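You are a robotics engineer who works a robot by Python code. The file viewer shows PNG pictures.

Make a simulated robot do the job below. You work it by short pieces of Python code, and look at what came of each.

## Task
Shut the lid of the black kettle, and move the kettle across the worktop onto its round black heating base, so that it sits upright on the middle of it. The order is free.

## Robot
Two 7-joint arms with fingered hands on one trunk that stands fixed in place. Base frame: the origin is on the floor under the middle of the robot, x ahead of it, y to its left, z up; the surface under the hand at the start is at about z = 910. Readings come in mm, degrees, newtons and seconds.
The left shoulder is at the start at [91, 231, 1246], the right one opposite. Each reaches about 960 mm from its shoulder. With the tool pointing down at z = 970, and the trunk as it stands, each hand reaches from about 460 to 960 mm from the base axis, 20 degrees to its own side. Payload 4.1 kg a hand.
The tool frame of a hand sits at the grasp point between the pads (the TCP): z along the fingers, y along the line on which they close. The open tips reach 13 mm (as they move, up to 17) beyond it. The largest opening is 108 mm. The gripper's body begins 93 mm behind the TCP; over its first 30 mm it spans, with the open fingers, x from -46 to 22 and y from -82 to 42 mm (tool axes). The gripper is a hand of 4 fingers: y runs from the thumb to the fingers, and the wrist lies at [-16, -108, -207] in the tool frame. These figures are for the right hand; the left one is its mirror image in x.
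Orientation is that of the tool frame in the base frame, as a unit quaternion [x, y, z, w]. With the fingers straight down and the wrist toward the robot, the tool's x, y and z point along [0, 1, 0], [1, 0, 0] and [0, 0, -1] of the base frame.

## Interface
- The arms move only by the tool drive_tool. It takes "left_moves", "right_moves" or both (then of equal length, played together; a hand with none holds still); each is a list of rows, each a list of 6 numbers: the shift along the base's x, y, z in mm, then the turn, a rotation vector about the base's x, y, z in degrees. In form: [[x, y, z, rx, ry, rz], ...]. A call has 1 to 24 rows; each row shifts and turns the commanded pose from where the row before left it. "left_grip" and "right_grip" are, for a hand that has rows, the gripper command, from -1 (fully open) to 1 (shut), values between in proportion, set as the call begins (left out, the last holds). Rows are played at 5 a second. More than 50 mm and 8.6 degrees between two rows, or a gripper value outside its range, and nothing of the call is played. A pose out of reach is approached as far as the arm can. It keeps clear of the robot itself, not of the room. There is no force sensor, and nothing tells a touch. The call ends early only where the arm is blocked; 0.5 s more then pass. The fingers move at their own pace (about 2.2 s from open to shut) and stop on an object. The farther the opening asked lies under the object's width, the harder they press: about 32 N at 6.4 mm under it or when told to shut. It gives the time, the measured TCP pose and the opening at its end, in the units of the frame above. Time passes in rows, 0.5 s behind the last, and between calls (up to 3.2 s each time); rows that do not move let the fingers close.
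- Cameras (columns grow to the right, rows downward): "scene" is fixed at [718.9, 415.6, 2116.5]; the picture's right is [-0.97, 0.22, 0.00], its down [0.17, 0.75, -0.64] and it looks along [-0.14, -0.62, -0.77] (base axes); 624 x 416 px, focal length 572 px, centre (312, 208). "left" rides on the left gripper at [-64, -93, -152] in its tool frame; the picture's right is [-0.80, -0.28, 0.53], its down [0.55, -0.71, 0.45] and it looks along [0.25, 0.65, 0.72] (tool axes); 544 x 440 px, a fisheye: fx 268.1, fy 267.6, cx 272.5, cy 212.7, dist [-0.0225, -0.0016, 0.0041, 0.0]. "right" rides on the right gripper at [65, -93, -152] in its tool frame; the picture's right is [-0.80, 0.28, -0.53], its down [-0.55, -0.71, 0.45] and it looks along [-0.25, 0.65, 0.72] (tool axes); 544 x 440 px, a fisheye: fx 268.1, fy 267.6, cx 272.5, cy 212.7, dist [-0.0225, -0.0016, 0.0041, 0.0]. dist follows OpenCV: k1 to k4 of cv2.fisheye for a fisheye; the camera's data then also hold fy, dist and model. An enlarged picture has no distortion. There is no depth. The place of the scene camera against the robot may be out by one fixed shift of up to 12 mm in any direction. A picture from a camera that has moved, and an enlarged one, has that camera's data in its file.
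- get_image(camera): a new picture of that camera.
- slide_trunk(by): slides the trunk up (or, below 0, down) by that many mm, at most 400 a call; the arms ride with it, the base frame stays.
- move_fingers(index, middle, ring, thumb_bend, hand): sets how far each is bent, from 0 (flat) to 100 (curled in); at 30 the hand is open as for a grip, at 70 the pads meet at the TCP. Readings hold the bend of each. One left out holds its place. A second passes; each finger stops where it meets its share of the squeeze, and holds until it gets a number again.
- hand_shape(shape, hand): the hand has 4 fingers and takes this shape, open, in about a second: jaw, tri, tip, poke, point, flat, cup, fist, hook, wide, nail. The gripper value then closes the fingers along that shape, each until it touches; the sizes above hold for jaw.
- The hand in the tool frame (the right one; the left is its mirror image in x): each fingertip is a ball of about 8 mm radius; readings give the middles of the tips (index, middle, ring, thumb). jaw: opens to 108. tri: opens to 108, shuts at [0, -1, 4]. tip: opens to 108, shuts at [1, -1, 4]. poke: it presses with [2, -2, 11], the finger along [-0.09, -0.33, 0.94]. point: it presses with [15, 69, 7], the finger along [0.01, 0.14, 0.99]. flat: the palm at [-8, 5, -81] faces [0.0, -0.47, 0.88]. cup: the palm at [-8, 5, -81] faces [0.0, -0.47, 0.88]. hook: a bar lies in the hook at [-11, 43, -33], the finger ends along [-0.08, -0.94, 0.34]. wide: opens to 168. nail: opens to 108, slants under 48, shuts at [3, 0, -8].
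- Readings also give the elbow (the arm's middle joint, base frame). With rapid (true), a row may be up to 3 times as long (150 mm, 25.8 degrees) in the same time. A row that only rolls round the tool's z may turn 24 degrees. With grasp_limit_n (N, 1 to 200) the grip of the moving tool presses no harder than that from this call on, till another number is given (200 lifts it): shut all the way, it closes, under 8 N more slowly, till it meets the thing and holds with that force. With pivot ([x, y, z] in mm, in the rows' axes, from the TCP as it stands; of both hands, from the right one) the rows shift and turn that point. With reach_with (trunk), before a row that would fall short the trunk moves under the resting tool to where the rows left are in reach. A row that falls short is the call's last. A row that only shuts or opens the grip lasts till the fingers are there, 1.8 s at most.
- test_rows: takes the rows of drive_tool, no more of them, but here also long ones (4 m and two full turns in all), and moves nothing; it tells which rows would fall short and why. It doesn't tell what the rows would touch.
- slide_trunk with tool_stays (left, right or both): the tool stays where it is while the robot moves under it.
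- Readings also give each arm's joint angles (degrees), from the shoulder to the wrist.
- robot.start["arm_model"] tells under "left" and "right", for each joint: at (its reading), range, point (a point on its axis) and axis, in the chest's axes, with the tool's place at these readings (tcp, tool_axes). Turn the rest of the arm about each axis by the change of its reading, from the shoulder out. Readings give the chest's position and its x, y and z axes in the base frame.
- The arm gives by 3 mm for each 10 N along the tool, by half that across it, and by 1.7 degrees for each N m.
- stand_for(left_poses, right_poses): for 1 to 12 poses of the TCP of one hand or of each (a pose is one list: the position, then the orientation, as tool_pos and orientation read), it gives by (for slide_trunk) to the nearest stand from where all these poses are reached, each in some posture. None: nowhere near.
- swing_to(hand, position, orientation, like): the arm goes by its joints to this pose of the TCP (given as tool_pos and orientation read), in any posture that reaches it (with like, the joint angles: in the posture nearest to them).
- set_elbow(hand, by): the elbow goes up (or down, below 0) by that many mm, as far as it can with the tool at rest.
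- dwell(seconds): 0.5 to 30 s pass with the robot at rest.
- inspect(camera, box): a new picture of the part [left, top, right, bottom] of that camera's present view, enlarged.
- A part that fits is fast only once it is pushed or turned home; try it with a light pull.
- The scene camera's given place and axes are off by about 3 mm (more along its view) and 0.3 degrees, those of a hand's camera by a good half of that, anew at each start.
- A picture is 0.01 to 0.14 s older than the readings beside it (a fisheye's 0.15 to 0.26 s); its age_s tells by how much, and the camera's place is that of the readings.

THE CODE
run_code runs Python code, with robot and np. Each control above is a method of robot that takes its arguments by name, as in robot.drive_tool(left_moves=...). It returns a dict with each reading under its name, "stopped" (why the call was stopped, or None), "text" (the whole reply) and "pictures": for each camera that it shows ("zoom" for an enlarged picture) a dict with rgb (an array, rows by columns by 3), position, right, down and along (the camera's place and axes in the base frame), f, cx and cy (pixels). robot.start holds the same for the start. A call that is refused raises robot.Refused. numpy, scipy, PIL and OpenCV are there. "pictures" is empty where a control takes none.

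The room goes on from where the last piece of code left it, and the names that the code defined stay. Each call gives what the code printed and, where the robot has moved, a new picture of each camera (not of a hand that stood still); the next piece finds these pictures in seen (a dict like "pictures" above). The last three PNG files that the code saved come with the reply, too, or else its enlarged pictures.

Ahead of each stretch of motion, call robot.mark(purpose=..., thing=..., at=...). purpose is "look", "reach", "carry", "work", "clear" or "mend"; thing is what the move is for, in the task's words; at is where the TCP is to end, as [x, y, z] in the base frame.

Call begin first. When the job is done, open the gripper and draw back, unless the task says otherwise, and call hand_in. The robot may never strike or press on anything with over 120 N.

Request:
begin()

```text
The code runs in /workdir/runs/start0.
time_s: 0.0
left_tool_pos: [608.2, 1.7, 1336.3]
left_orientation: [0.707, 0.707, -0.001, 0.0]
left_grip_width: 107.5
left_shape: jaw
left_bend: [30.0, 30.0, 30.0, 30.0]
left_fingertips: [[-8.9, 60.7, 5.0], [10.3, 61.3, 4.2], [27.9, 61.9, -0.8], [7.0, -61.1, 2.6]]
left_joint angles: [109.5, 43.6, -60.5, 104.1, 82.1, -100.7, 82.7]
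left_elbow: [420.0, 330.4, 1414.8]
right_tool_pos: [360.0, -390.3, 1367.8]
right_orientation: [0.707, 0.707, 0.0, -0.001]
right_grip_width: 107.8
right_shape: jaw
right_bend: [30.0, 30.0, 30.0, 30.0]
right_fingertips: [[9.2, 61.2, 4.0], [-9.6, 62.7, 4.0], [-28.1, 62.4, -0.4], [-7.1, -61.0, 2.1]]
right_joint angles: [20.1, 106.3, 36.9, 106.5, -72.0, 103.7, -149.0]
right_elbow: [94.8, -598.4, 1352.5]
trunk travel left (down, up): [-725.0, 215.0]
chest position: [3.9, -2.3, 1217.0]
chest axes: [[1.0, 0.0004, -0.0031], [-0.0004, 1.0, 0.0017], [0.0031, -0.0017, 1.0]]
at 0 s; pictures: scene, right, left
```

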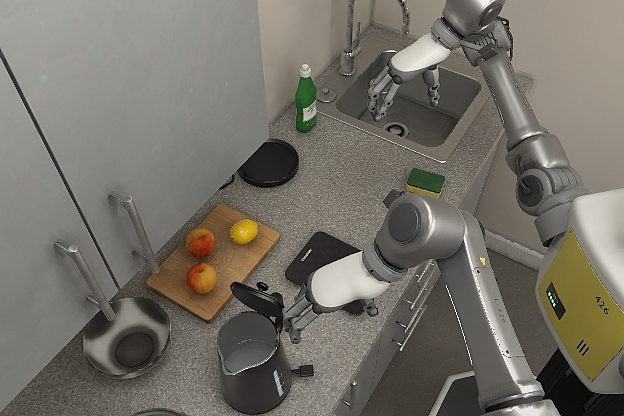

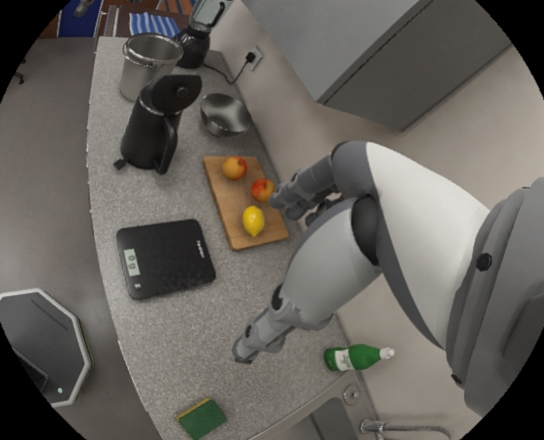

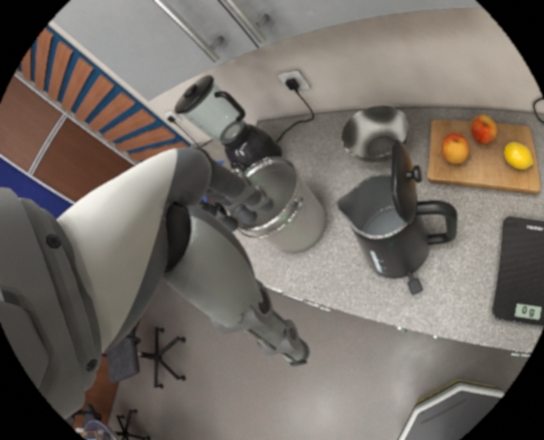

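```python
import numpy as np, json
from PIL import Image
print(robot.start.keys())
for k,v in robot.start['pictures'].items():
    print(k,{a:b for a,b in v.items() if a!='rgb'})
print(robot.start['arm_model'])
z1=robot.inspect(camera='scene',box=[200,270,330,416])
z2=robot.inspect(camera='scene',box=[200,110,330,210])
z3=robot.inspect(camera='left',box=[320,130,480,310])
for z in (z1,z2,z3):
    print({a:b for a,b in z['pictures']['zoom'].items() if a!='rgb'}, z['pictures']['zoom']['rgb'].shape)
```

```text
dict_keys(['stopped', 'text', 'time_s', 'left_tool_pos', 'left_orientation', 'left_grip_width', 'left_shape', 'left_bend', 'left_fingertips', 'left_joint angles', 'left_elbow', 'right_tool_pos', 'right_orientation', 'right_grip_width', 'right_shape', 'right_bend', 'right_fingertips', 'right_joint angles', 'right_elbow', 'trunk travel left (down, up)', 'chest position', 'chest axes', 'pictures', 'arm_model'])
scene {'position': array([ 718.9,  415.6, 2116.5]), 'right': array([-0.9744,  0.2249,  0.    ]), 'down': array([ 0.1732,  0.7504, -0.6379]), 'along': array([-0.1435, -0.6215, -0.7701]), 'f': 571.5, 'cx': 312.0, 'cy': 208.0, 'age_s': 0.031}
right {'position': array([ 266.7, -325.4, 1519.1]), 'right': array([ 0.2852, -0.7978,  0.5311]), 'down': array([-0.7051, -0.55  , -0.4475]), 'along': array([ 0.6492, -0.2468, -0.7194]), 'f': 268.1, 'cx': 272.5, 'cy': 212.7, 'fy': 267.6, 'dist': array([-0.0225, -0.0016,  0.0041,  0.    ]), 'model': 'fisheye', 'age_s': 0.212}
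left {'position': array([ 513.6,  -62.4, 1489.3]), 'right': array([-0.2841, -0.7968, -0.5333]), 'down': array([-0.707 ,  0.5498, -0.4448]), 'along': array([ 0.6476,  0.2508, -0.7195]), 'f': 268.1, 'cx': 272.5, 'cy': 212.7, 'fy': 267.6, 'dist': array([-0.0225, -0.0016,  0.0041,  0.    ]), 'model': 'fisheye', 'age_s': 0.213}
{'left': {'at': [109.49, 43.56, -60.47, 104.13, 82.12, -100.73, 82.71], 'range': [[-66.0, 170.0], [-23.0, 147.0], [-147.0, 147.0], [2.0, 144.0], [-164.0, 164.0], [-115.0, 115.0], [-172.0, 172.0]], 'point': [[66.2, 167.7, 0.2], [86.6, 232.8, 27.9], [183.5, 271.4, 76.0], [415.8, 332.7, 198.9], [441.7, 233.0, 238.3], [490.3, 22.8, 328.2], [523.6, 22.7, 284.4]], 'axis': [[0.0009, -0.9558, -0.2939], [-0.3364, -0.2771, 0.9], [-0.8433, -0.3367, -0.4189], [0.4993, -0.2025, -0.8425], [0.013, 0.974, -0.2264], [-0.7897, -0.1289, -0.5998], [-0.605, 0.002, 0.7962]], 'slides': [False, False, False, False, False, False, False], 'tcp': [599.4, 6.0, 121.7], 'tool_axes': [[-0.0003, 1.0, -0.0027], [1.0, 0.0003, 0.004], [0.004, -0.0027, -1.0]]}, 'right': {'at': [20.1, 106.31, 36.88, 106.49, -71.96, 103.67, -149.0], 'range': [[-66.0, 170.0], [-23.0, 147.0], [-147.0, 147.0], [2.0, 144.0], [-164.0, 164.0], [-115.0, 115.0], [-172.0, 172.0]], 'point': [[66.2, -163.6, 0.8], [73.7, -236.8, 2.2], [74.2, -347.0, 34.7], [92.5, -596.4, 136.1], [152.3, -570.2, 224.9], [242.0, -401.6, 359.6], [275.3, -401.6, 315.9]], 'axis': [[-0.0009, -0.9548, 0.2971], [-0.938, -0.1021, -0.3311], [0.0044, -0.959, 0.2834], [-0.8401, 0.1502, 0.5212], [0.5189, 0.5026, 0.6915], [-0.4105, 0.856, -0.3142], [0.606, -0.0014, -0.7955]], 'slides': [False, False, False, False, False, False, False], 'tcp': [351.3, -385.8, 153.2], 'tool_axes': [[-0.0009, 1.0, -0.0024], [1.0, 0.0009, 0.0052], [0.0052, -0.0024, -1.0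]]}}
{'position': array([ 718.9,  415.6, 2116.5]), 'right': array([-0.9744,  0.2249,  0.    ]), 'down': array([ 0.1732,  0.7504, -0.6379]), 'along': array([-0.1435, -0.6215, -0.7701]), 'f': 1628.3, 'cx': 445.9, 'cy': -176.7, 'age_s': 0.031} (416, 624, 3)
{'position': array([ 718.9,  415.6, 2116.5]), 'right': array([-0.9744,  0.2249,  0.    ]), 'down': array([ 0.1732,  0.7504, -0.6379]), 'along': array([-0.1435, -0.6215, -0.7701]), 'f': 2377.3, 'cx': 507.5, 'cy': 407.7, 'age_s': 0.031} (416, 624, 3)
{'position': array([ 513.6,  -62.4, 1489.3]), 'right': array([-0.2841, -0.7968, -0.5333]), 'down': array([-0.707 ,  0.5498, -0.4448]), 'along': array([ 0.6476,  0.2508, -0.7195]), 'f': 590.2, 'cx': -97.0, 'cy': 247.1, 'age_s': 0.213} (544, 544, 3)
at 0 s; pictures: 002_zoom.png, 003_zoom.png, 004_zoom.png
```

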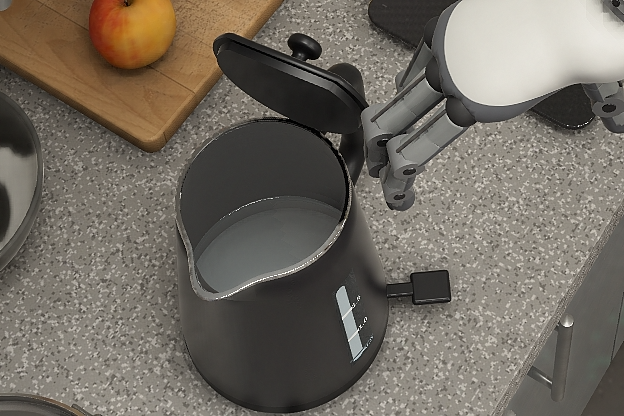

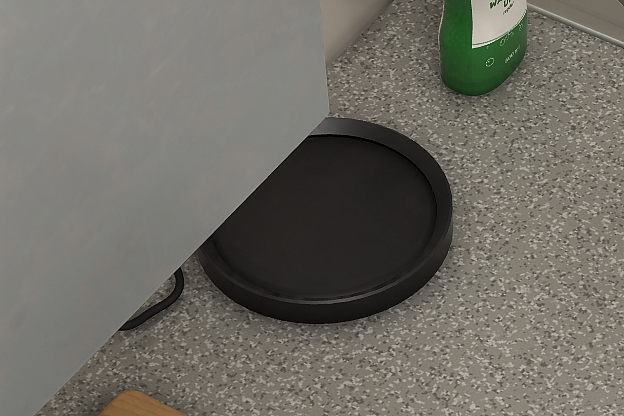

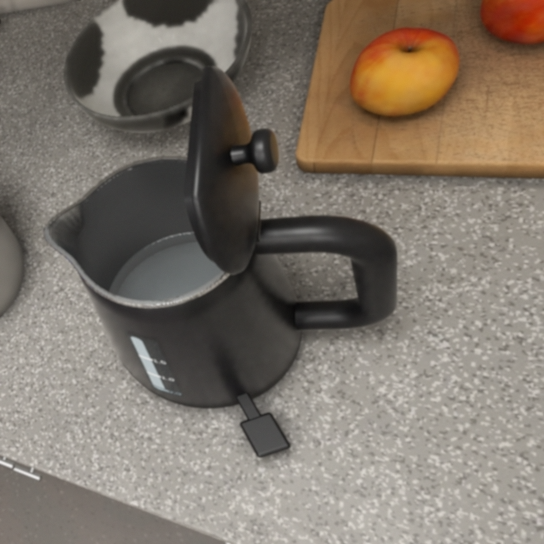

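```python
import cv2
from scipy.spatial.transform import Rotation as R
from scipy.optimize import least_squares
def ray(c,u,v):
    fx=c['f']; fy=c.get('fy',fx)
    x=(u-c['cx'])/fx; y=(v-c['cy'])/fy
    if c.get('model')=='fisheye':
        td=np.hypot(x,y); k=c['dist']; t=td
        for _ in range(20):
            t=td/(1+k[0]*t**2+k[1]*t**4+k[2]*t**6+k[3]*t**8)
        s=np.sin(t)/max(td,1e-9)
        d=np.array([x*s,y*s,np.cos(t)])
    else: d=np.array([x,y,1.])
    d=d[0]*np.array(c['right'])+d[1]*np.array(c['down'])+d[2]*np.array(c['along'])
    return np.array(c['position'],float),d/np.linalg.norm(d)
def proj(c,P):
    P=np.atleast_2d(P)-np.array(c['position'])
    x=P@np.array(c['right']);y=P@np.array(c['down']);z=P@np.array(c['along'])
    fx=c['f']; fy=c.get('fy',fx)
    if c.get('model')=='fisheye':
        r=np.hypot(x,y); t=np.arctan2(r,z); k=c['dist']
        td=t*(1+k[0]*t**2+k[1]*t**4+k[2]*t**6+k[3]*t**8)
        return np.stack([c['cx']+fx*td*x/r,c['cy']+fy*td*y/r],1)
    return np.stack([c['cx']+fx*x/z,c['cy']+fy*y/z],1)
def onz(c,u,v,z):
    o,d=ray(c,u,v); return o+d*(z-o[2])/d[2]
def tri(*obs):
    A=np.zeros((3,3));b=np.zeros(3);rs=[]
    for c,u,v in obs:
        o,d=ray(c,u,v);M=np.eye(3)-np.outer(d,d);A+=M;b+=M@o;rs.append((o,M))
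    p=np.linalg.solve(A,b)
    return p.round(1),[round(float(np.linalg.norm(M@(p-o))),1) for o,M in rs]
def zoom(cam,box): return robot.inspect(camera=cam,box=box)['pictures']['zoom']
S0=robot.start['pictures']
Z1=z1['pictures']['zoom'];Z2=z2['pictures']['zoom'];Z3=z3['pictures']['zoom']
Z4=zoom('right',[105,60,215,185])
Z5=zoom('scene',[215,270,320,340])
Z6=zoom('left',[370,130,470,230])
```

```text
at 0 s; pictures: 005_zoom.png, 006_zoom.png, 007_zoom.png
```

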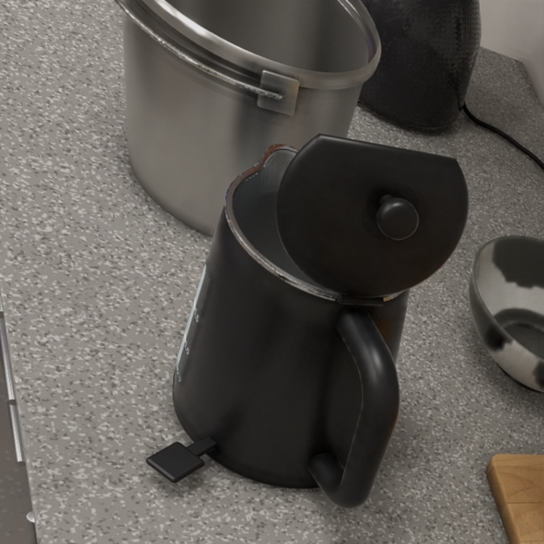

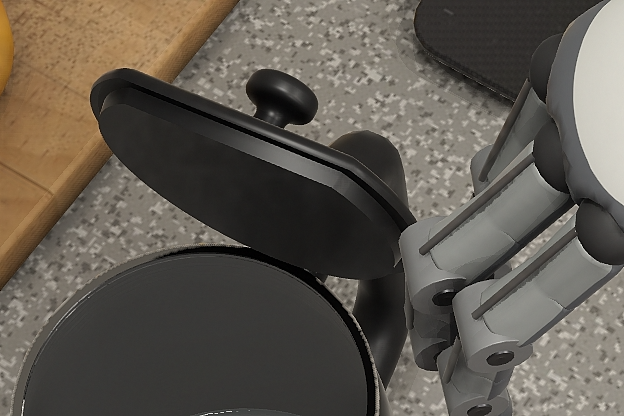

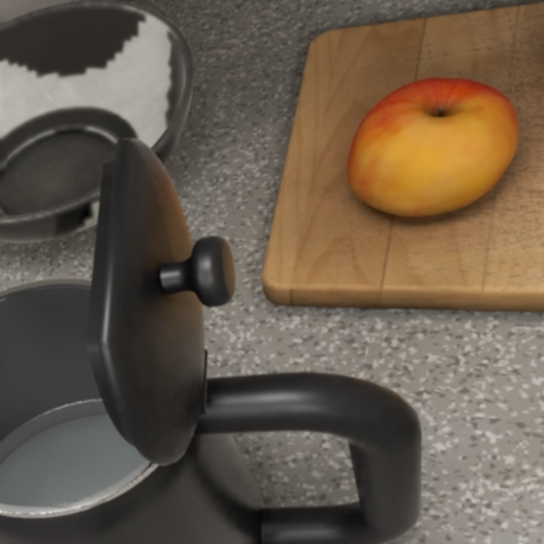

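```python
print('switch',tri((Z1,431,286),(Z3,265,434),(Z4,175,460)))
print('switch',tri((Z3,265,434),(Z4,175,460)))
print('spout',tri((Z1,203,298),(Z3,46,229),(Z4,274,146)))
print('knob',tri((Z4,398,217),(Z6,226,270),(Z5,286,90)))
print('lid corner near',tri((Z4,320,135),(Z6,96,345),(Z5,335,152)))
print('lid corner far',tri((Z4,457,158),(Z6,112,162),(Z5,125,70)))
print('apple stalk',tri((Z6,440,112),(Z1,128,2)))
print('board corner',tri((Z3,300,163),(Z1,152,143),(Z4,488,460)))
print('handle top root',tri((Z3,262,237),(Z4,348,320)))
print('handle low root',tri((Z3,297,315),(Z4,320,465)))
print('handle top bend',tri((Z3,372,248),(Z4,378,385)))
print('handle low bend',tri((Z3,376,310),(Z4,346,490)))
for n,Z in (('Z1',Z1),('Z2',Z2),('Z3',Z3),('Z4',Z4)):
    im=cv2.resize(Z['rgb'],None,fx=2,fy=2,interpolation=cv2.INTER_CUBIC)
    im=(255*(im/255.)**0.55).astype(np.uint8)
    if n!='Z2': Image.fromarray(im).save(n+'.png')
```

```text
switch (array([621.3, -91.5, 949.4]), [8.0, 5.6, 3.9])
switch (array([628.7, -91.7, 940.4]), [0.3, 0.3])
spout (array([ 776.3,  -43.1, 1115.4]), [3.1, 5.1, 2.5])
knob (array([ 683.6, -164.6, 1198.6]), [3.8, 3.9, 4.5])
lid corner near (array([ 672.4, -119.7, 1221.8]), [3.7, 6.1, 3.9])
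lid corner far (array([ 731.8, -165.2, 1220.9]), [6.8, 7.8, 4.3])
apple stalk (array([ 804.4, -342.5, 1023.4]), [0.5, 0.5])
board corner (array([ 809.3, -260.1,  942.3]), [4.7, 3.3, 2.8])
handle top root (array([ 697.3, -153.9, 1095.9]), [1.3, 1.3])
handle low root (array([ 693.5, -166.2,  947.5]), [1.4, 1.4])
handle top bend (array([ 660.1, -195.2, 1095.9]), [2.2, 2.2])
handle low bend (array([ 659.1, -201.5,  983.9]), [0.3, 0.3])
at 0 s; pictures: Z1.png, Z3.png, Z4.png
```

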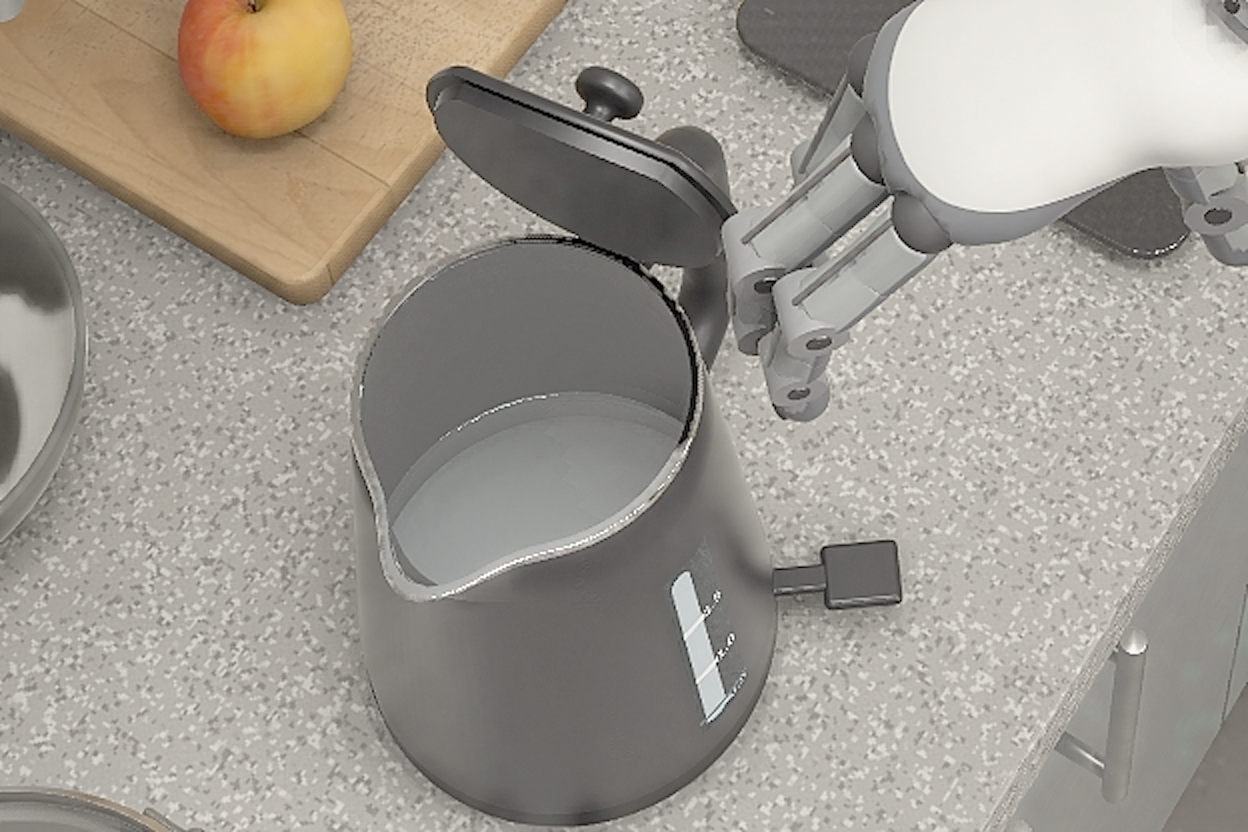

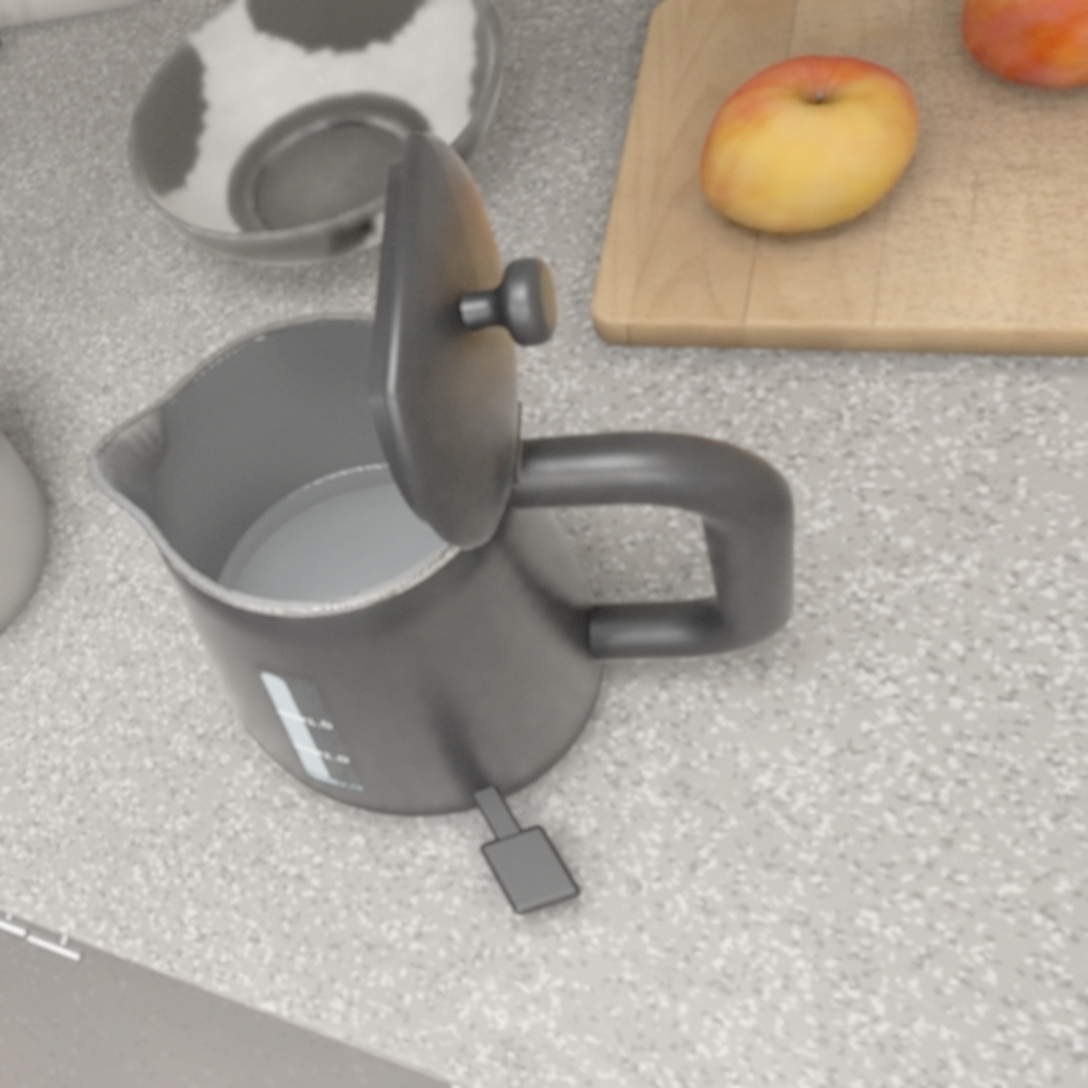

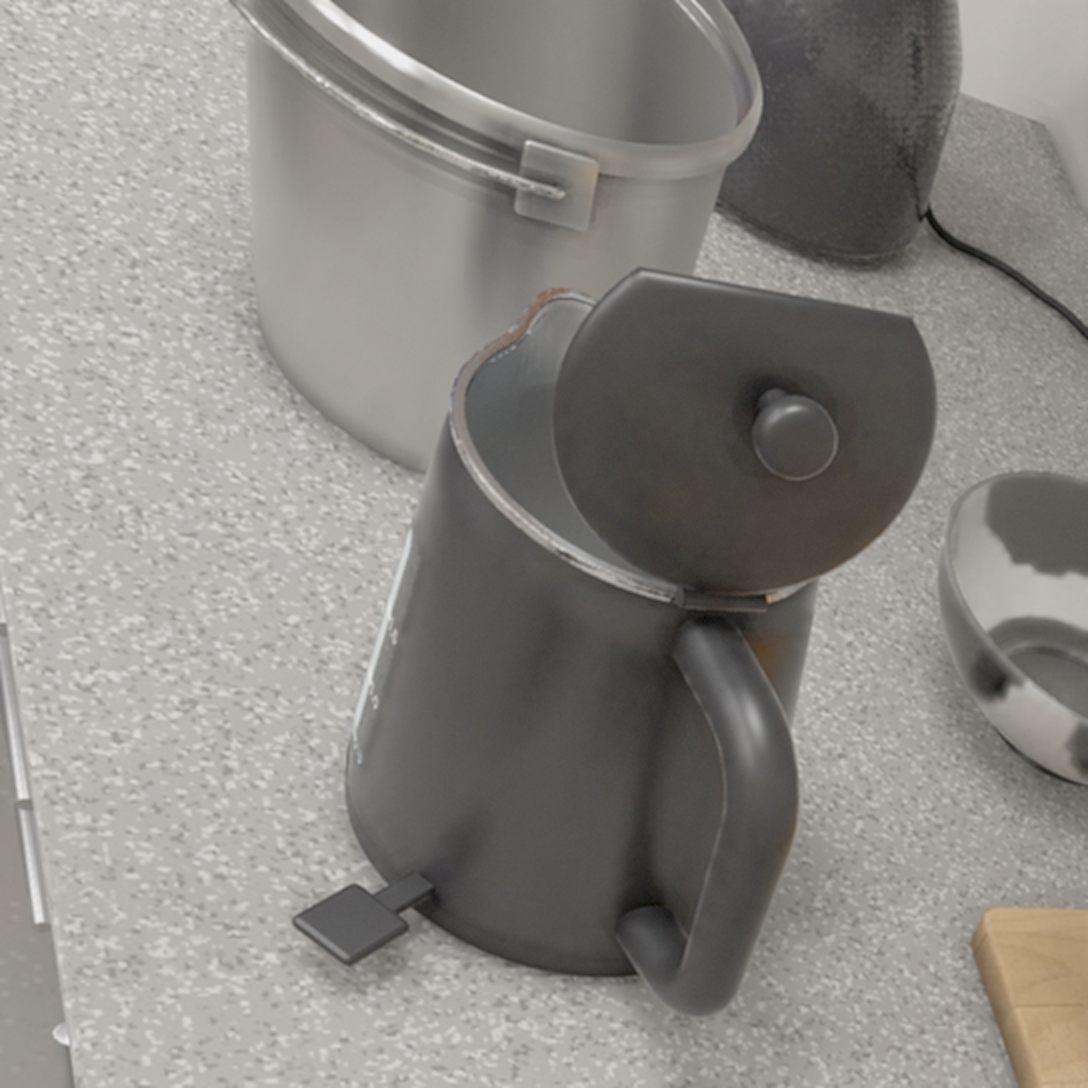

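```python
def ortho(c,x0,x1,y0,y1,z,res=1.0,shift=(0,0,0)):
    xs=np.arange(x1,x0,-res);ys=np.arange(y1,y0,-res)
    X,Y=np.meshgrid(xs,ys,indexing='ij')
    P=np.stack([X.ravel(),Y.ravel(),np.full(X.size,z)],1)-np.array(shift)
    uv=proj(c,P).astype(np.float32)
    return cv2.remap(c['rgb'],(uv[:,0]-0.5).reshape(X.shape),(uv[:,1]-0.5).reshape(X.shape),cv2.INTER_CUBIC)
def zoom_at(cam,c0,P,half):
    u,v=proj(c0,P)[0]
    H,W=c0['rgb'].shape[:2]
    b=[int(max(0,u-half)),int(max(0,v-half)),int(min(W,u+half)),int(min(H,v+half))]
    return zoom(cam,b)
def hp(im):
    g=cv2.cvtColor(im,cv2.COLOR_RGB2GRAY).astype(np.float32)
    return cv2.GaussianBlur(g,(0,0),1.2)-cv2.GaussianBlur(g,(0,0),6)
def match(a,b,m=22):
    A=hp(a);B=hp(b)
    r=cv2.matchTemplate(A,B[m:-m,m:-m],cv2.TM_CCOEFF_NORMED)
    i,j=np.unravel_index(r.argmax(),r.shape)
    def sub(l,c,r_): return 0.5*(l-r_)/(l-2*c+r_)
    di=sub(r[i-1,j],r[i,j],r[i+1,j]) if 0<i<r.shape[0]-1 else 0
    dj=sub(r[i,j-1],r[i,j],r[i,j+1]) if 0<j<r.shape[1]-1 else 0
    return -(i+di-m),-(j+dj-m),r.max()   # position in a minus position in b (x,y)
patches=[(620,-30),(740,-230),(640,-240),(700,-520),(780,-600),(620,0)]
PZ={}
for p in patches:
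    P=np.array([*p,910.])
    PZ[p]={}
    for cam in ('scene','left','right'):
        u,v=proj(S0[cam],P)[0]; H,W=S0[cam]['rgb'].shape[:2]
        if 10<u<W-10 and 10<v<H-10:
            PZ[p][cam]=zoom_at(cam,S0[cam],P,40)
    O={cam:ortho(c,p[0]-55,p[0]+55,p[1]-55,p[1]+55,910) for cam,c in PZ[p].items()}
    ks=list(O)
    for a in range(len(ks)):
        for b in range(a+1,len(ks)):
            print(p,ks[a],ks[b],np.round(match(O[ks[a]],O[ks[b]]),2))
ims=[ortho(S0[c],480,1100,-900,200,910,1.5) for c in ('scene','left','right')]
Image.fromarray(np.vstack(ims)).save('ortho.png')
```

```text
(620, -30) scene left [-17.03  -2.7    0.45]
(620, -30) scene right [-19.26  -4.71   0.45]
(620, -30) left right [-2.18 -2.29  0.67]
(740, -230) scene left [ -8.69 -14.69   0.32]
(740, -230) scene right [  0.56 -18.61   0.15]
(740, -230) left right [ 9.94 -7.97  0.14]
(640, -240) scene left [15.68 16.29  0.12]
(640, -240) scene right [-14.04  13.27   0.12]
(640, -240) left right [-1.93 -1.9   0.95]
(700, -520) scene left [-22.     4.78   0.23]
(700, -520) scene right [-20.9  -22.     0.23]
(700, -520) left right [-13.96  -7.03   0.43]
(780, -600) scene left [-20.01   3.8    0.5 ]
(780, -600) scene right [-12.04  10.05   0.44]
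(780, -600) left right [-10.26 -11.94   0.66]
(620, 0) left right [11.7   5.26  0.46]
at 0 s; pictures: ortho.png
```

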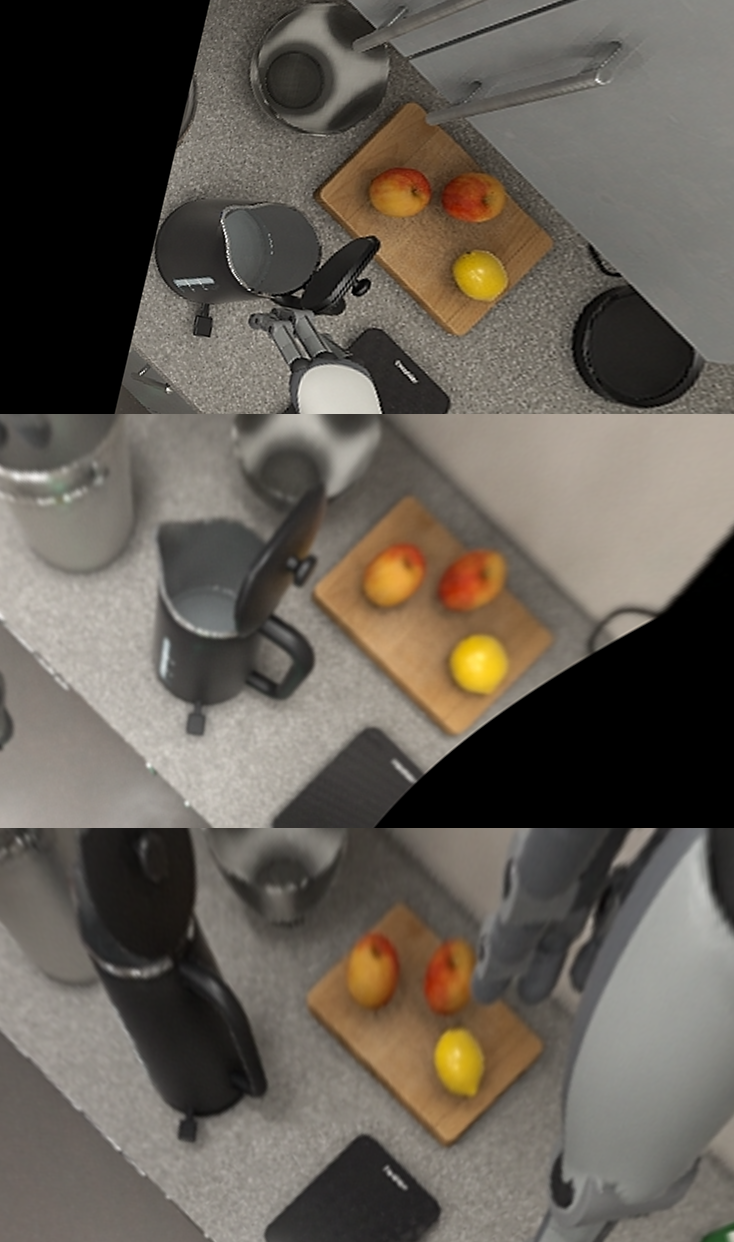

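```python
def toolT(r,h):
    return R.from_quat(r[h+'_orientation']).as_matrix(),np.array(r[h+'_tool_pos'])
def tips(r,h):
    M,p=toolT(r,h); return np.array(r[h+'_fingertips'])@M.T+p
def draw(c,pts=(),lines=(),s=2,gamma=0.7,shift=(0,0,0),rad=None):
    im=cv2.resize(c['rgb'],None,fx=s,fy=s,interpolation=cv2.INTER_CUBIC)
    im=(255*(im/255.)**gamma).astype(np.uint8).copy()
    for P in pts:
        u,v=proj(c,np.array(P)-shift)[0]*s
        cv2.circle(im,(int(u),int(v)),2,(255,0,0),-1)
        if rad:
            d=np.dot(np.array(P)-c['position'],c['along'])
            cv2.circle(im,(int(u),int(v)),int(rad*c['f']*s/d),(255,0,0),1)
    for L in lines:
        uv=proj(c,np.array(L)-shift)*s
        cv2.polylines(im,[np.round(uv*16).astype(np.int32)],False,(0,255,0),1,cv2.LINE_AA,4)
    return im
def save(im,n): Image.fromarray(im).save(n)
r0=robot.start
ZL=zoom('scene',[275,265,395,355]); ZR=zoom('scene',[350,30,470,130])
save(draw(ZL,tips(r0,'left'),rad=8),'a.png'); save(draw(ZR,tips(r0,'right'),rad=8),'b.png')
ZH=zoom('right',[220,120,480,380])
save(draw(ZH,tips(r0,'right'),rad=8),'c.png')
print('cupboard corner',tri((S0['scene'],269,138),(S0['right'],318,101)))
o,d=ray(S0['right'],403,131); n=np.array([.7071,-.7071,0]); print('back corner',o+d*(1038-o@n)/(d@n))
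print('bottle top',tri((S0['scene'],305,67),(S0['right'],391,353)))
print('bottle foot',onz(S0['scene'],306,125,912),onz(S0['right'],331,360,912))
```

```text
cupboard corner (array([ 620.7, -374.3, 1371.2]), [2.3, 2.3])
back corner [ 861.33555366 -606.63220196 1366.57221626]
bottle top (array([ 446.6, -848. , 1155.8]), [3.3, 3.3])
bottle foot [ 437.22588406 -887.37578554  912.        ] [ 458.90177631 -880.09401917  912.        ]
at 0 s; pictures: a.png, b.png, c.png
```

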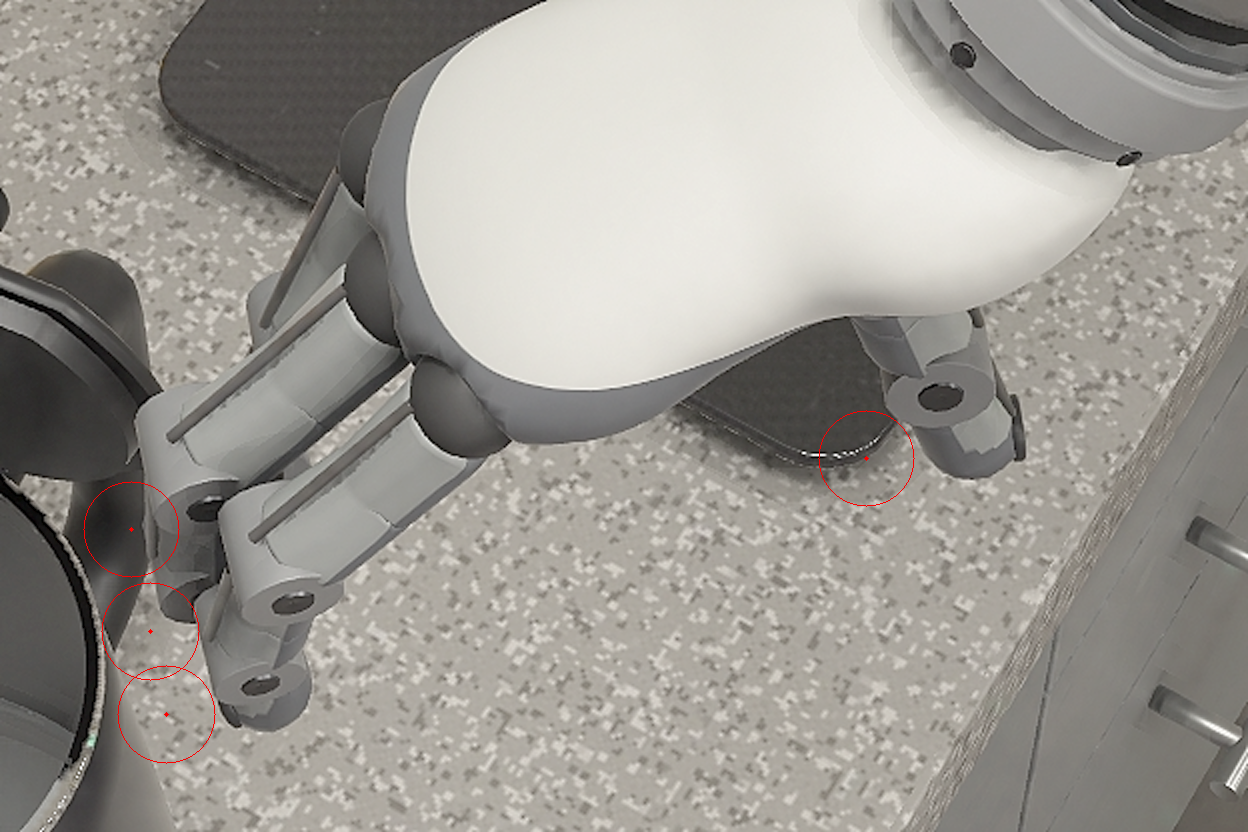

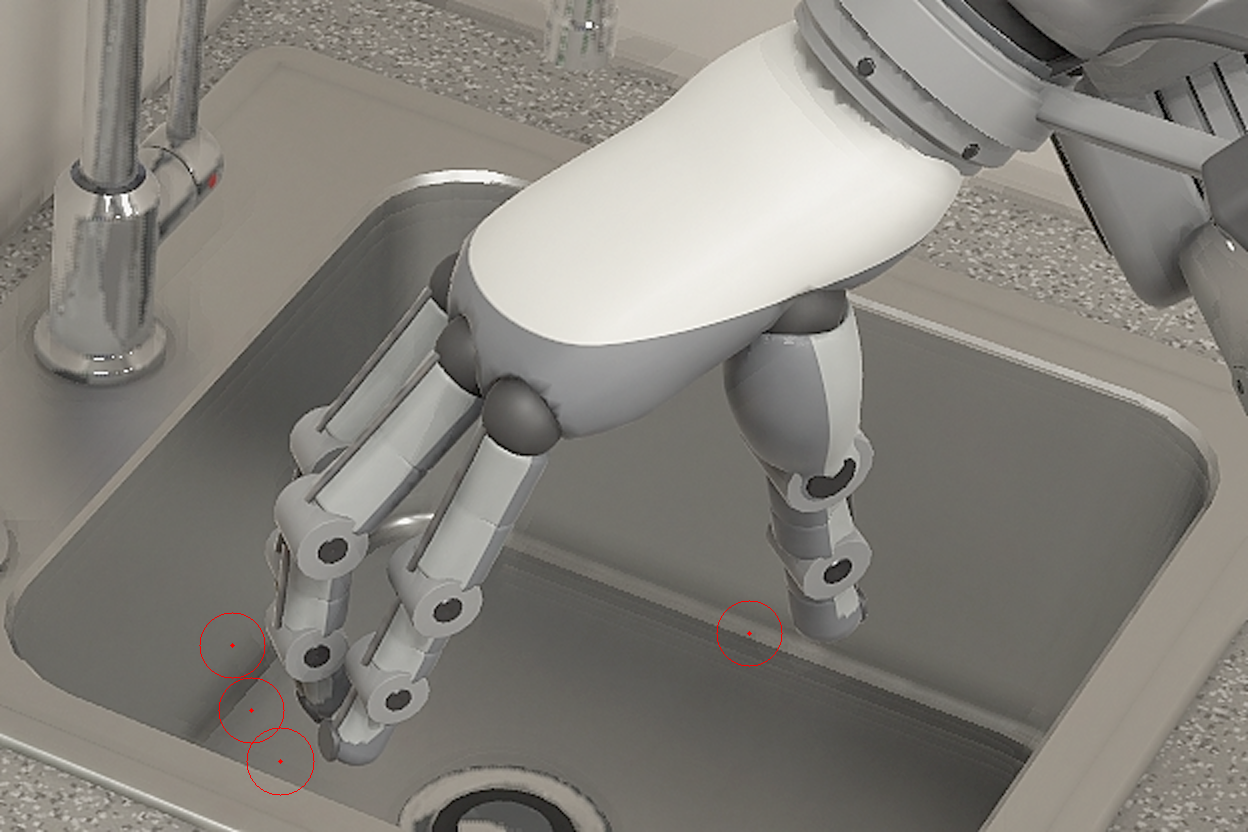

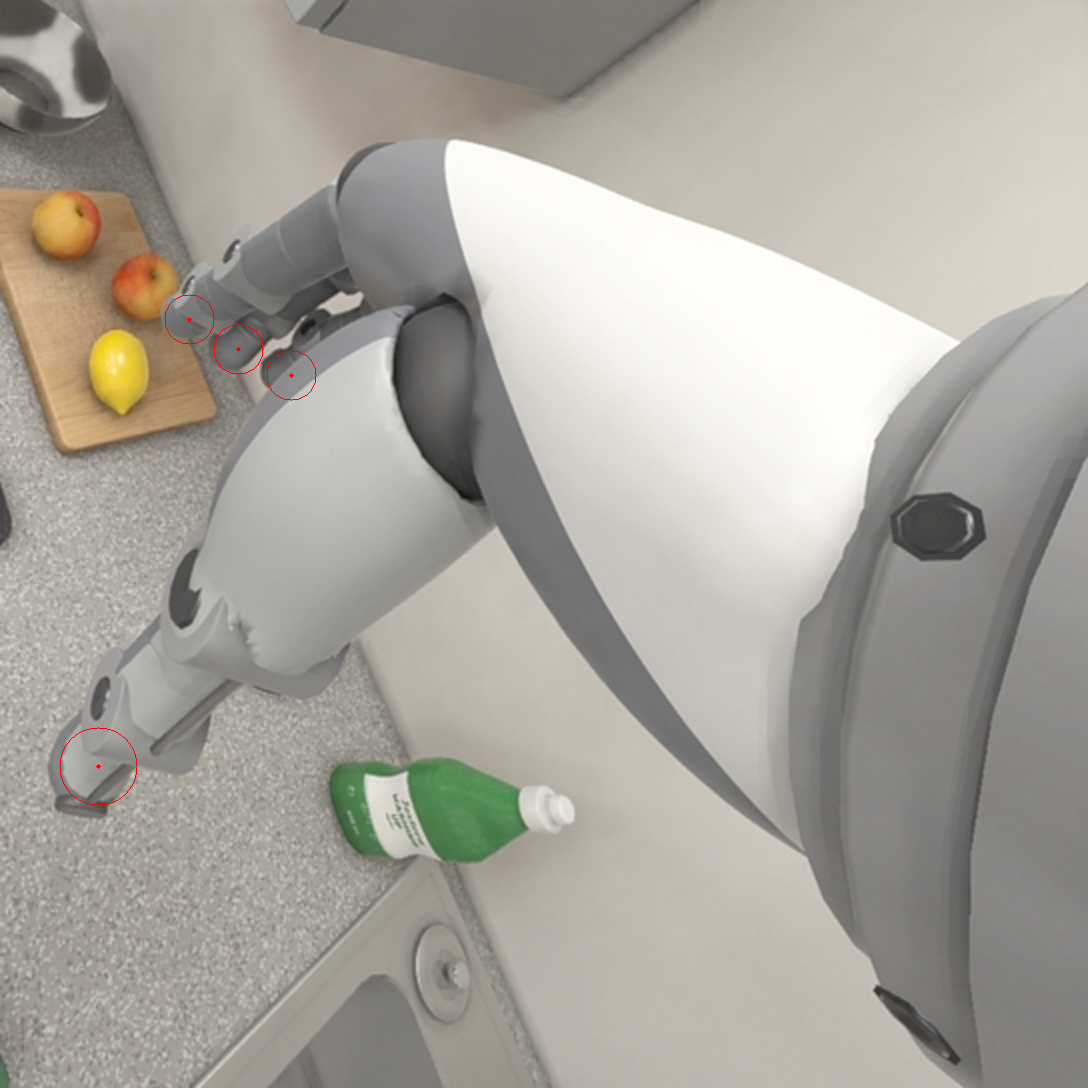

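```python
def fix(c,x):
    c=dict(c); Rm=R.from_rotvec(np.radians(x[3:6])).as_matrix()
    c['position']=np.array(c['position'])+x[:3]
    for k in('right','down','along'): c[k]=Rm@np.array(c[k])
    return c
tl=tips(r0,'left');tr=tips(r0,'right')
obs=[(ZL,tl[3],(970/2,430/2)),(ZL,tl[2],(265/2,684/2)),(ZR,tr[3],(825/2,608/2)),(ZR,tr[0],(358/2,733/2))]
# more worktop matches
def wt_match(ca,cb,p,z,half=40,m=14,res=1.0):
    a=ortho(ca,p[0]-half,p[0]+half,p[1]-half,p[1]+half,z,res);b=ortho(cb,p[0]-half,p[0]+half,p[1]-half,p[1]+half,z,res)
    return np.round(match(a,b,m),2)
x0=np.array([17.4,0,-3,0,0,0])
for p in [(620,-30),(600,-120),(660,-10),(700,-260),(760,-230),(620,-560),(520,-600),(450,-650),(540,-520),(480,-760),(400,-700)]:
    P=np.array([*p,912.]); cs={}
    for cam in ('scene','left','right'):
        u,v=proj(S0[cam],P)[0]; H,W=S0[cam]['rgb'].shape[:2]
        if 10<u<W-10 and 10<v<H-10:
            cs[cam]=zoom_at(cam,S0[cam],P,36)
    if 'scene' in cs: cs['scene']=fix(cs['scene'],x0)
    ks=list(cs)
    for a in range(len(ks)):
        for b in range(a+1,len(ks)):
            m=wt_match(cs[ks[a]],cs[ks[b]],p,912)
            if m[2]>0.4: print(p,ks[a],ks[b],m)
save(np.zeros((8,8,3),np.uint8),'a.png')
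```

```text
(620, -30) scene left [ 1.14 -0.7   0.63]
(620, -30) scene right [-0.1  -2.    0.76]
(620, -30) left right [-1.25 -1.31  0.94]
(600, -120) scene left [-2.54 -8.94  0.5 ]
(600, -120) scene right [-0.64 -1.87  0.57]
(600, -120) left right [-1.37 -1.49  0.83]
(660, -10) left right [-1.26 -1.46  0.95]
(620, -560) scene right [-1.96 -2.29  0.98]
(520, -600) scene right [-2.57 -2.08  0.54]
(540, -520) scene right [-2.19 -2.28  0.98]
(480, -760) scene right [-3.28 -2.51  0.91]
(400, -700) scene right [-3.56 -2.38  0.82]
at 0 s; pictures: a.png
```

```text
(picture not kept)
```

```python
ms=[((620,-30),'left',(1.14,-.7)),((620,-30),'right',(-.1,-2.)),((600,-120),'right',(-.64,-1.87)),((620,-560),'right',(-1.96,-2.29)),((540,-520),'right',(-2.19,-2.28)),((480,-760),'right',(-3.28,-2.51)),((400,-700),'right',(-3.56,-2.38))]
def res(x):
    r=[]
    for c,P,uv in obs:
        o,d=ray(fix(c,x),*uv); e=np.cross(P-o,d); r+=list(e/1.2)
    for p,cam,m in ms:
        uv=proj(fix(S0['scene'],x0),[p[0]+m[0],p[1]+m[1],912])[0]
        a=onz(fix(S0['scene'],x),*uv,x[6]); uv=proj(S0[cam],[*p,912])[0]; b=onz(S0[cam],*uv,x[6])
        r+=list((a-b)[:2]/3.)
    r+=list(x[:3]/10)+list(x[3:6]/0.3)+[(x[6]-912)/3]
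    return r
s=least_squares(res,np.r_[x0,912]); XS=s.x[:6]; print(s.x.round(2),np.round(s.fun,1))
F1=fix(Z1,XS);F2=fix(Z2,XS);F5=fix(Z5,XS)
def circ(cx,cy,z,r,n=180):
    t=np.linspace(0,2*np.pi,n); return np.stack([cx+r*np.cos(t),cy+r*np.sin(t),np.full(n,z)],1)
def fitc(obs,x,fixz=None):
    def f(x):
        z=x[2] if fixz is None else fixz
        return [np.hypot(*(onz(c,u/s,v/s,z)[:2]-x[:2]))-x[3] for c,s,pts in obs for u,v in pts]
    s=least_squares(f,x); return s.x.round(1),np.abs(s.fun).max().round(1)
rim=[(F1,2,[(353,400),(380,315),(440,262),(520,237),(706,380),(690,455),(640,515)]),(Z3,2,[(330,316),(262,333),(200,372),(215,598),(300,615),(380,598),(440,562)]),(Z4,2,[(451,400),(458,445),(500,505),(580,567),(660,598)])]
print('rim',fitc(rim,[730,-100,1110,62]))
foot=[(F1,2,[(385,710),(440,778),(510,816),(580,826),(660,800),(730,740),(772,660)]),(Z3,2,[(262,755),(330,800),(420,815),(530,785),(580,735),(601,680)]),(Z4,2,[(346,800),(365,855),(470,945),(540,970),(610,975)])]
print('foot',fitc(foot,[730,-100,915,75]))
print('switch',tri((F1,431,286),(Z3,265,434),(Z4,175,460)))
print('spout',tri((F1,206,299),(Z3,46,229),(Z4,274,146)))
print('knob',tri((Z4,398,219),(Z6,226,270),(F5,286,90)))
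print('lid corner near',tri((Z4,320,135),(Z6,96,345),(F5,335,152)))
print('lid corner far',tri((Z4,457,158),(Z6,112,162),(F5,125,70)))
print('cupboard corner',tri((fix(S0['scene'],XS),269,138),(S0['right'],318,101)))
im=cv2.resize(Z2['rgb'],None,fx=2,fy=2,interpolation=cv2.INTER_CUBIC); save((255*(im/255.)**0.5).astype(np.uint8),'a.png')
```

```text
[ 1.4070e+01 -1.8800e+00 -4.9000e+00  8.0000e-02 -8.0000e-02  1.8000e-01
  9.1278e+02] [ 0.2  0.4 -0.3 -0.  -0.2  0.1  0.1 -0.2  0.1 -0.2  0.3 -0.2  0.4  0.
  0.1 -0.3  0.  -0.2  0.1  0.1 -0.  -0.  -0.   0.1 -0.1  0.   1.4 -0.2
 -0.5  0.3 -0.3  0.6  0.3]
rim (array([ 740.1, -106.3, 1105.3,   58.9]), np.float64(2.2))
foot (array([ 739.4, -105.4,  918.1,   78. ]), np.float64(2.0))
switch (array([630.1, -91.2, 937.7]), [0.8, 1.1, 0.8])
spout (array([ 787.3,  -41.1, 1106.5]), [1.8, 2.8, 4.3])
knob (array([ 695. , -165.7, 1188.7]), [1.1, 1.7, 1.5])
lid corner near (array([ 683.4, -119.4, 1213.3]), [2.1, 4.2, 6.3])
lid corner far (array([ 744.3, -165.8, 1212.3]), [3.0, 5.9, 3.1])
cupboard corner (array([ 638.1, -376.7, 1364. ]), [2.4, 2.4])
at 0 s; pictures: a.png
```

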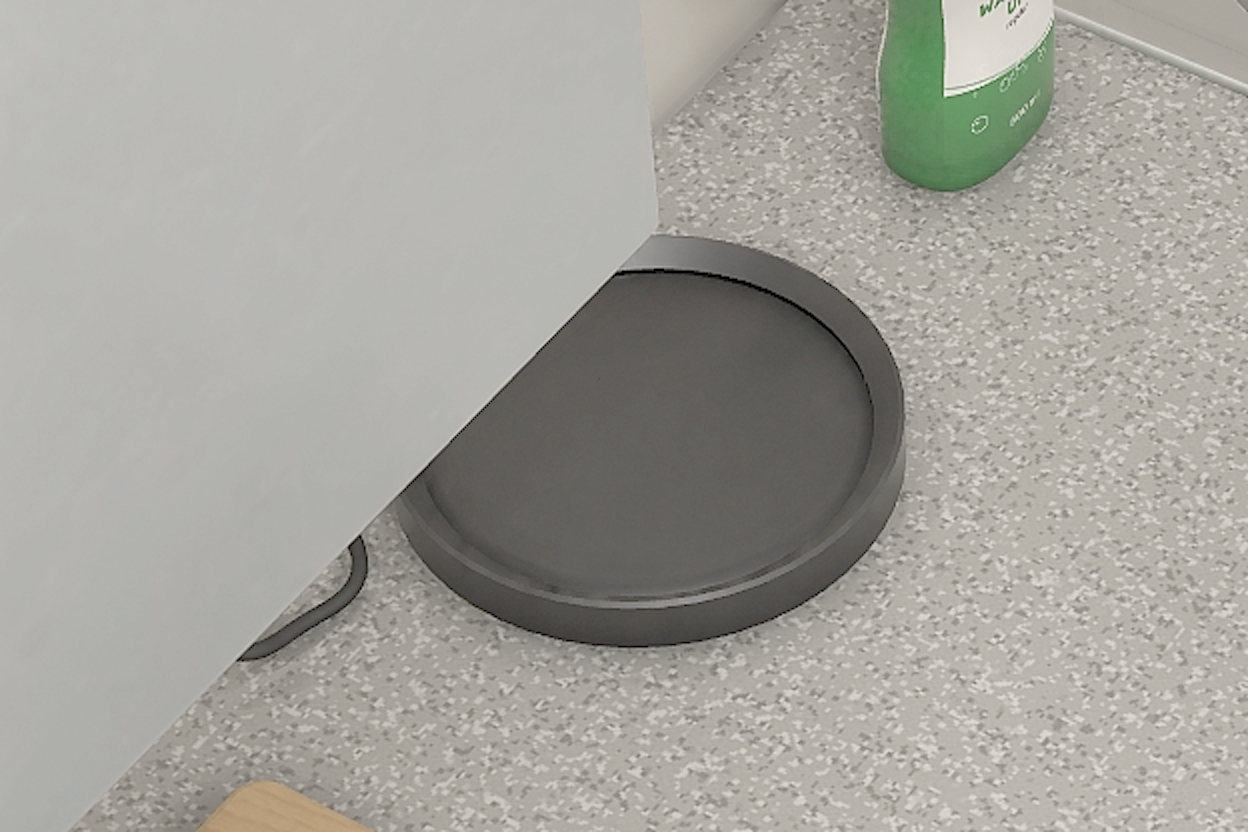

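```python
ZT=912.5
bot=[(450,580),(540,630),(640,646),(750,628),(850,566),(900,485)]
top=[(655,235),(740,245),(830,288),(890,360),(903,420),(860,520),(760,584),(640,608),(520,590),(440,540)]
inn=[(620,273),(700,274),(800,311),(860,372),(874,415)]
def f(x):
    cx,cy,r,zt,ri,zi=x
    return [np.hypot(*(onz(F2,u/2,v/2,ZT)[:2]-x[:2]))-r for u,v in bot]+[np.hypot(*(onz(F2,u/2,v/2,zt)[:2]-x[:2]))-r for u,v in top]+[np.hypot(*(onz(F2,u/2,v/2,zi)[:2]-x[:2]))-ri for u,v in inn]
s=least_squares(f,[600,-730,90,935,80,925]); print(s.x.round(1),np.round(s.fun,1)); B=s.x
K=np.array([739.7,-105.8,0])
for nm,p in dict(spout=(787.3,-41.1),knob=(695,-165.7),root=(697.3,-153.9),lroot=(693.5,-166.2),b1=(660.1,-195.2),b2=(659.1,-201.5),sw=(630.1,-91.2)).items():
    d=np.array(p)-K[:2]; print(nm,np.hypot(*d).round(1),np.degrees(np.arctan2(d[1],d[0])).round(1))
def planeview(c,ang,off=0,res=0.3,r0=-110,r1=170,z0=900,z1=1240):
    h=np.array([np.cos(np.radians(ang)),np.sin(np.radians(ang)),0]); w=np.cross([0,0,1],h)
    rs=np.arange(r0,r1,res);zs=np.arange(z1,z0,-res)
    Zz,Rr=np.meshgrid(zs,rs,indexing='ij')
    P=K+Rr.reshape(-1,1)*h+Zz.reshape(-1,1)*np.array([0,0,1.])+off*w
    uv=proj(c,P).astype(np.float32)
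    im=cv2.remap(c['rgb'],(uv[:,0]-.5).reshape(Rr.shape),(uv[:,1]-.5).reshape(Rr.shape),cv2.INTER_CUBIC)
    im=(255*(im/255.)**0.6).astype(np.uint8)
    for r in range(-100,int(r1),20):
        x=int((r-r0)/res); cv2.line(im,(x,0),(x,im.shape[0]),(0,160,0),1); cv2.putText(im,str(r),(x+2,12),0,0.45,(255,255,0),1)
    for z in range(920,int(z1),20):
        y=int((z1-z)/res); cv2.line(im,(0,y),(im.shape[1],y),(0,160,0),1); cv2.putText(im,str(z),(2,y-2),0,0.45,(255,255,0),1)
    return im
save(planeview(Z3,-128.5),'a.png'); save(planeview(Z4,-128.5),'b.png')
```

```text
[ 602.7 -739.9   89.3  931.4   78.7  924.4] [-1.1 -0.5  0.5  0.8 -0.3 -0.1  0.9  0.7 -0.7 -1.  -0.2  0.7  0.1  0.3
  0.6 -0.5  0.4  0.2 -0.8 -0.1  0.3]
spout 80.3 53.7
knob 74.7 -126.7
root 64.1 -131.4
lroot 76.0 -127.4
b1 119.7 -131.7
b2 125.1 -130.1
sw 110.6 172.4
at 0 s; pictures: a.png, b.png
```

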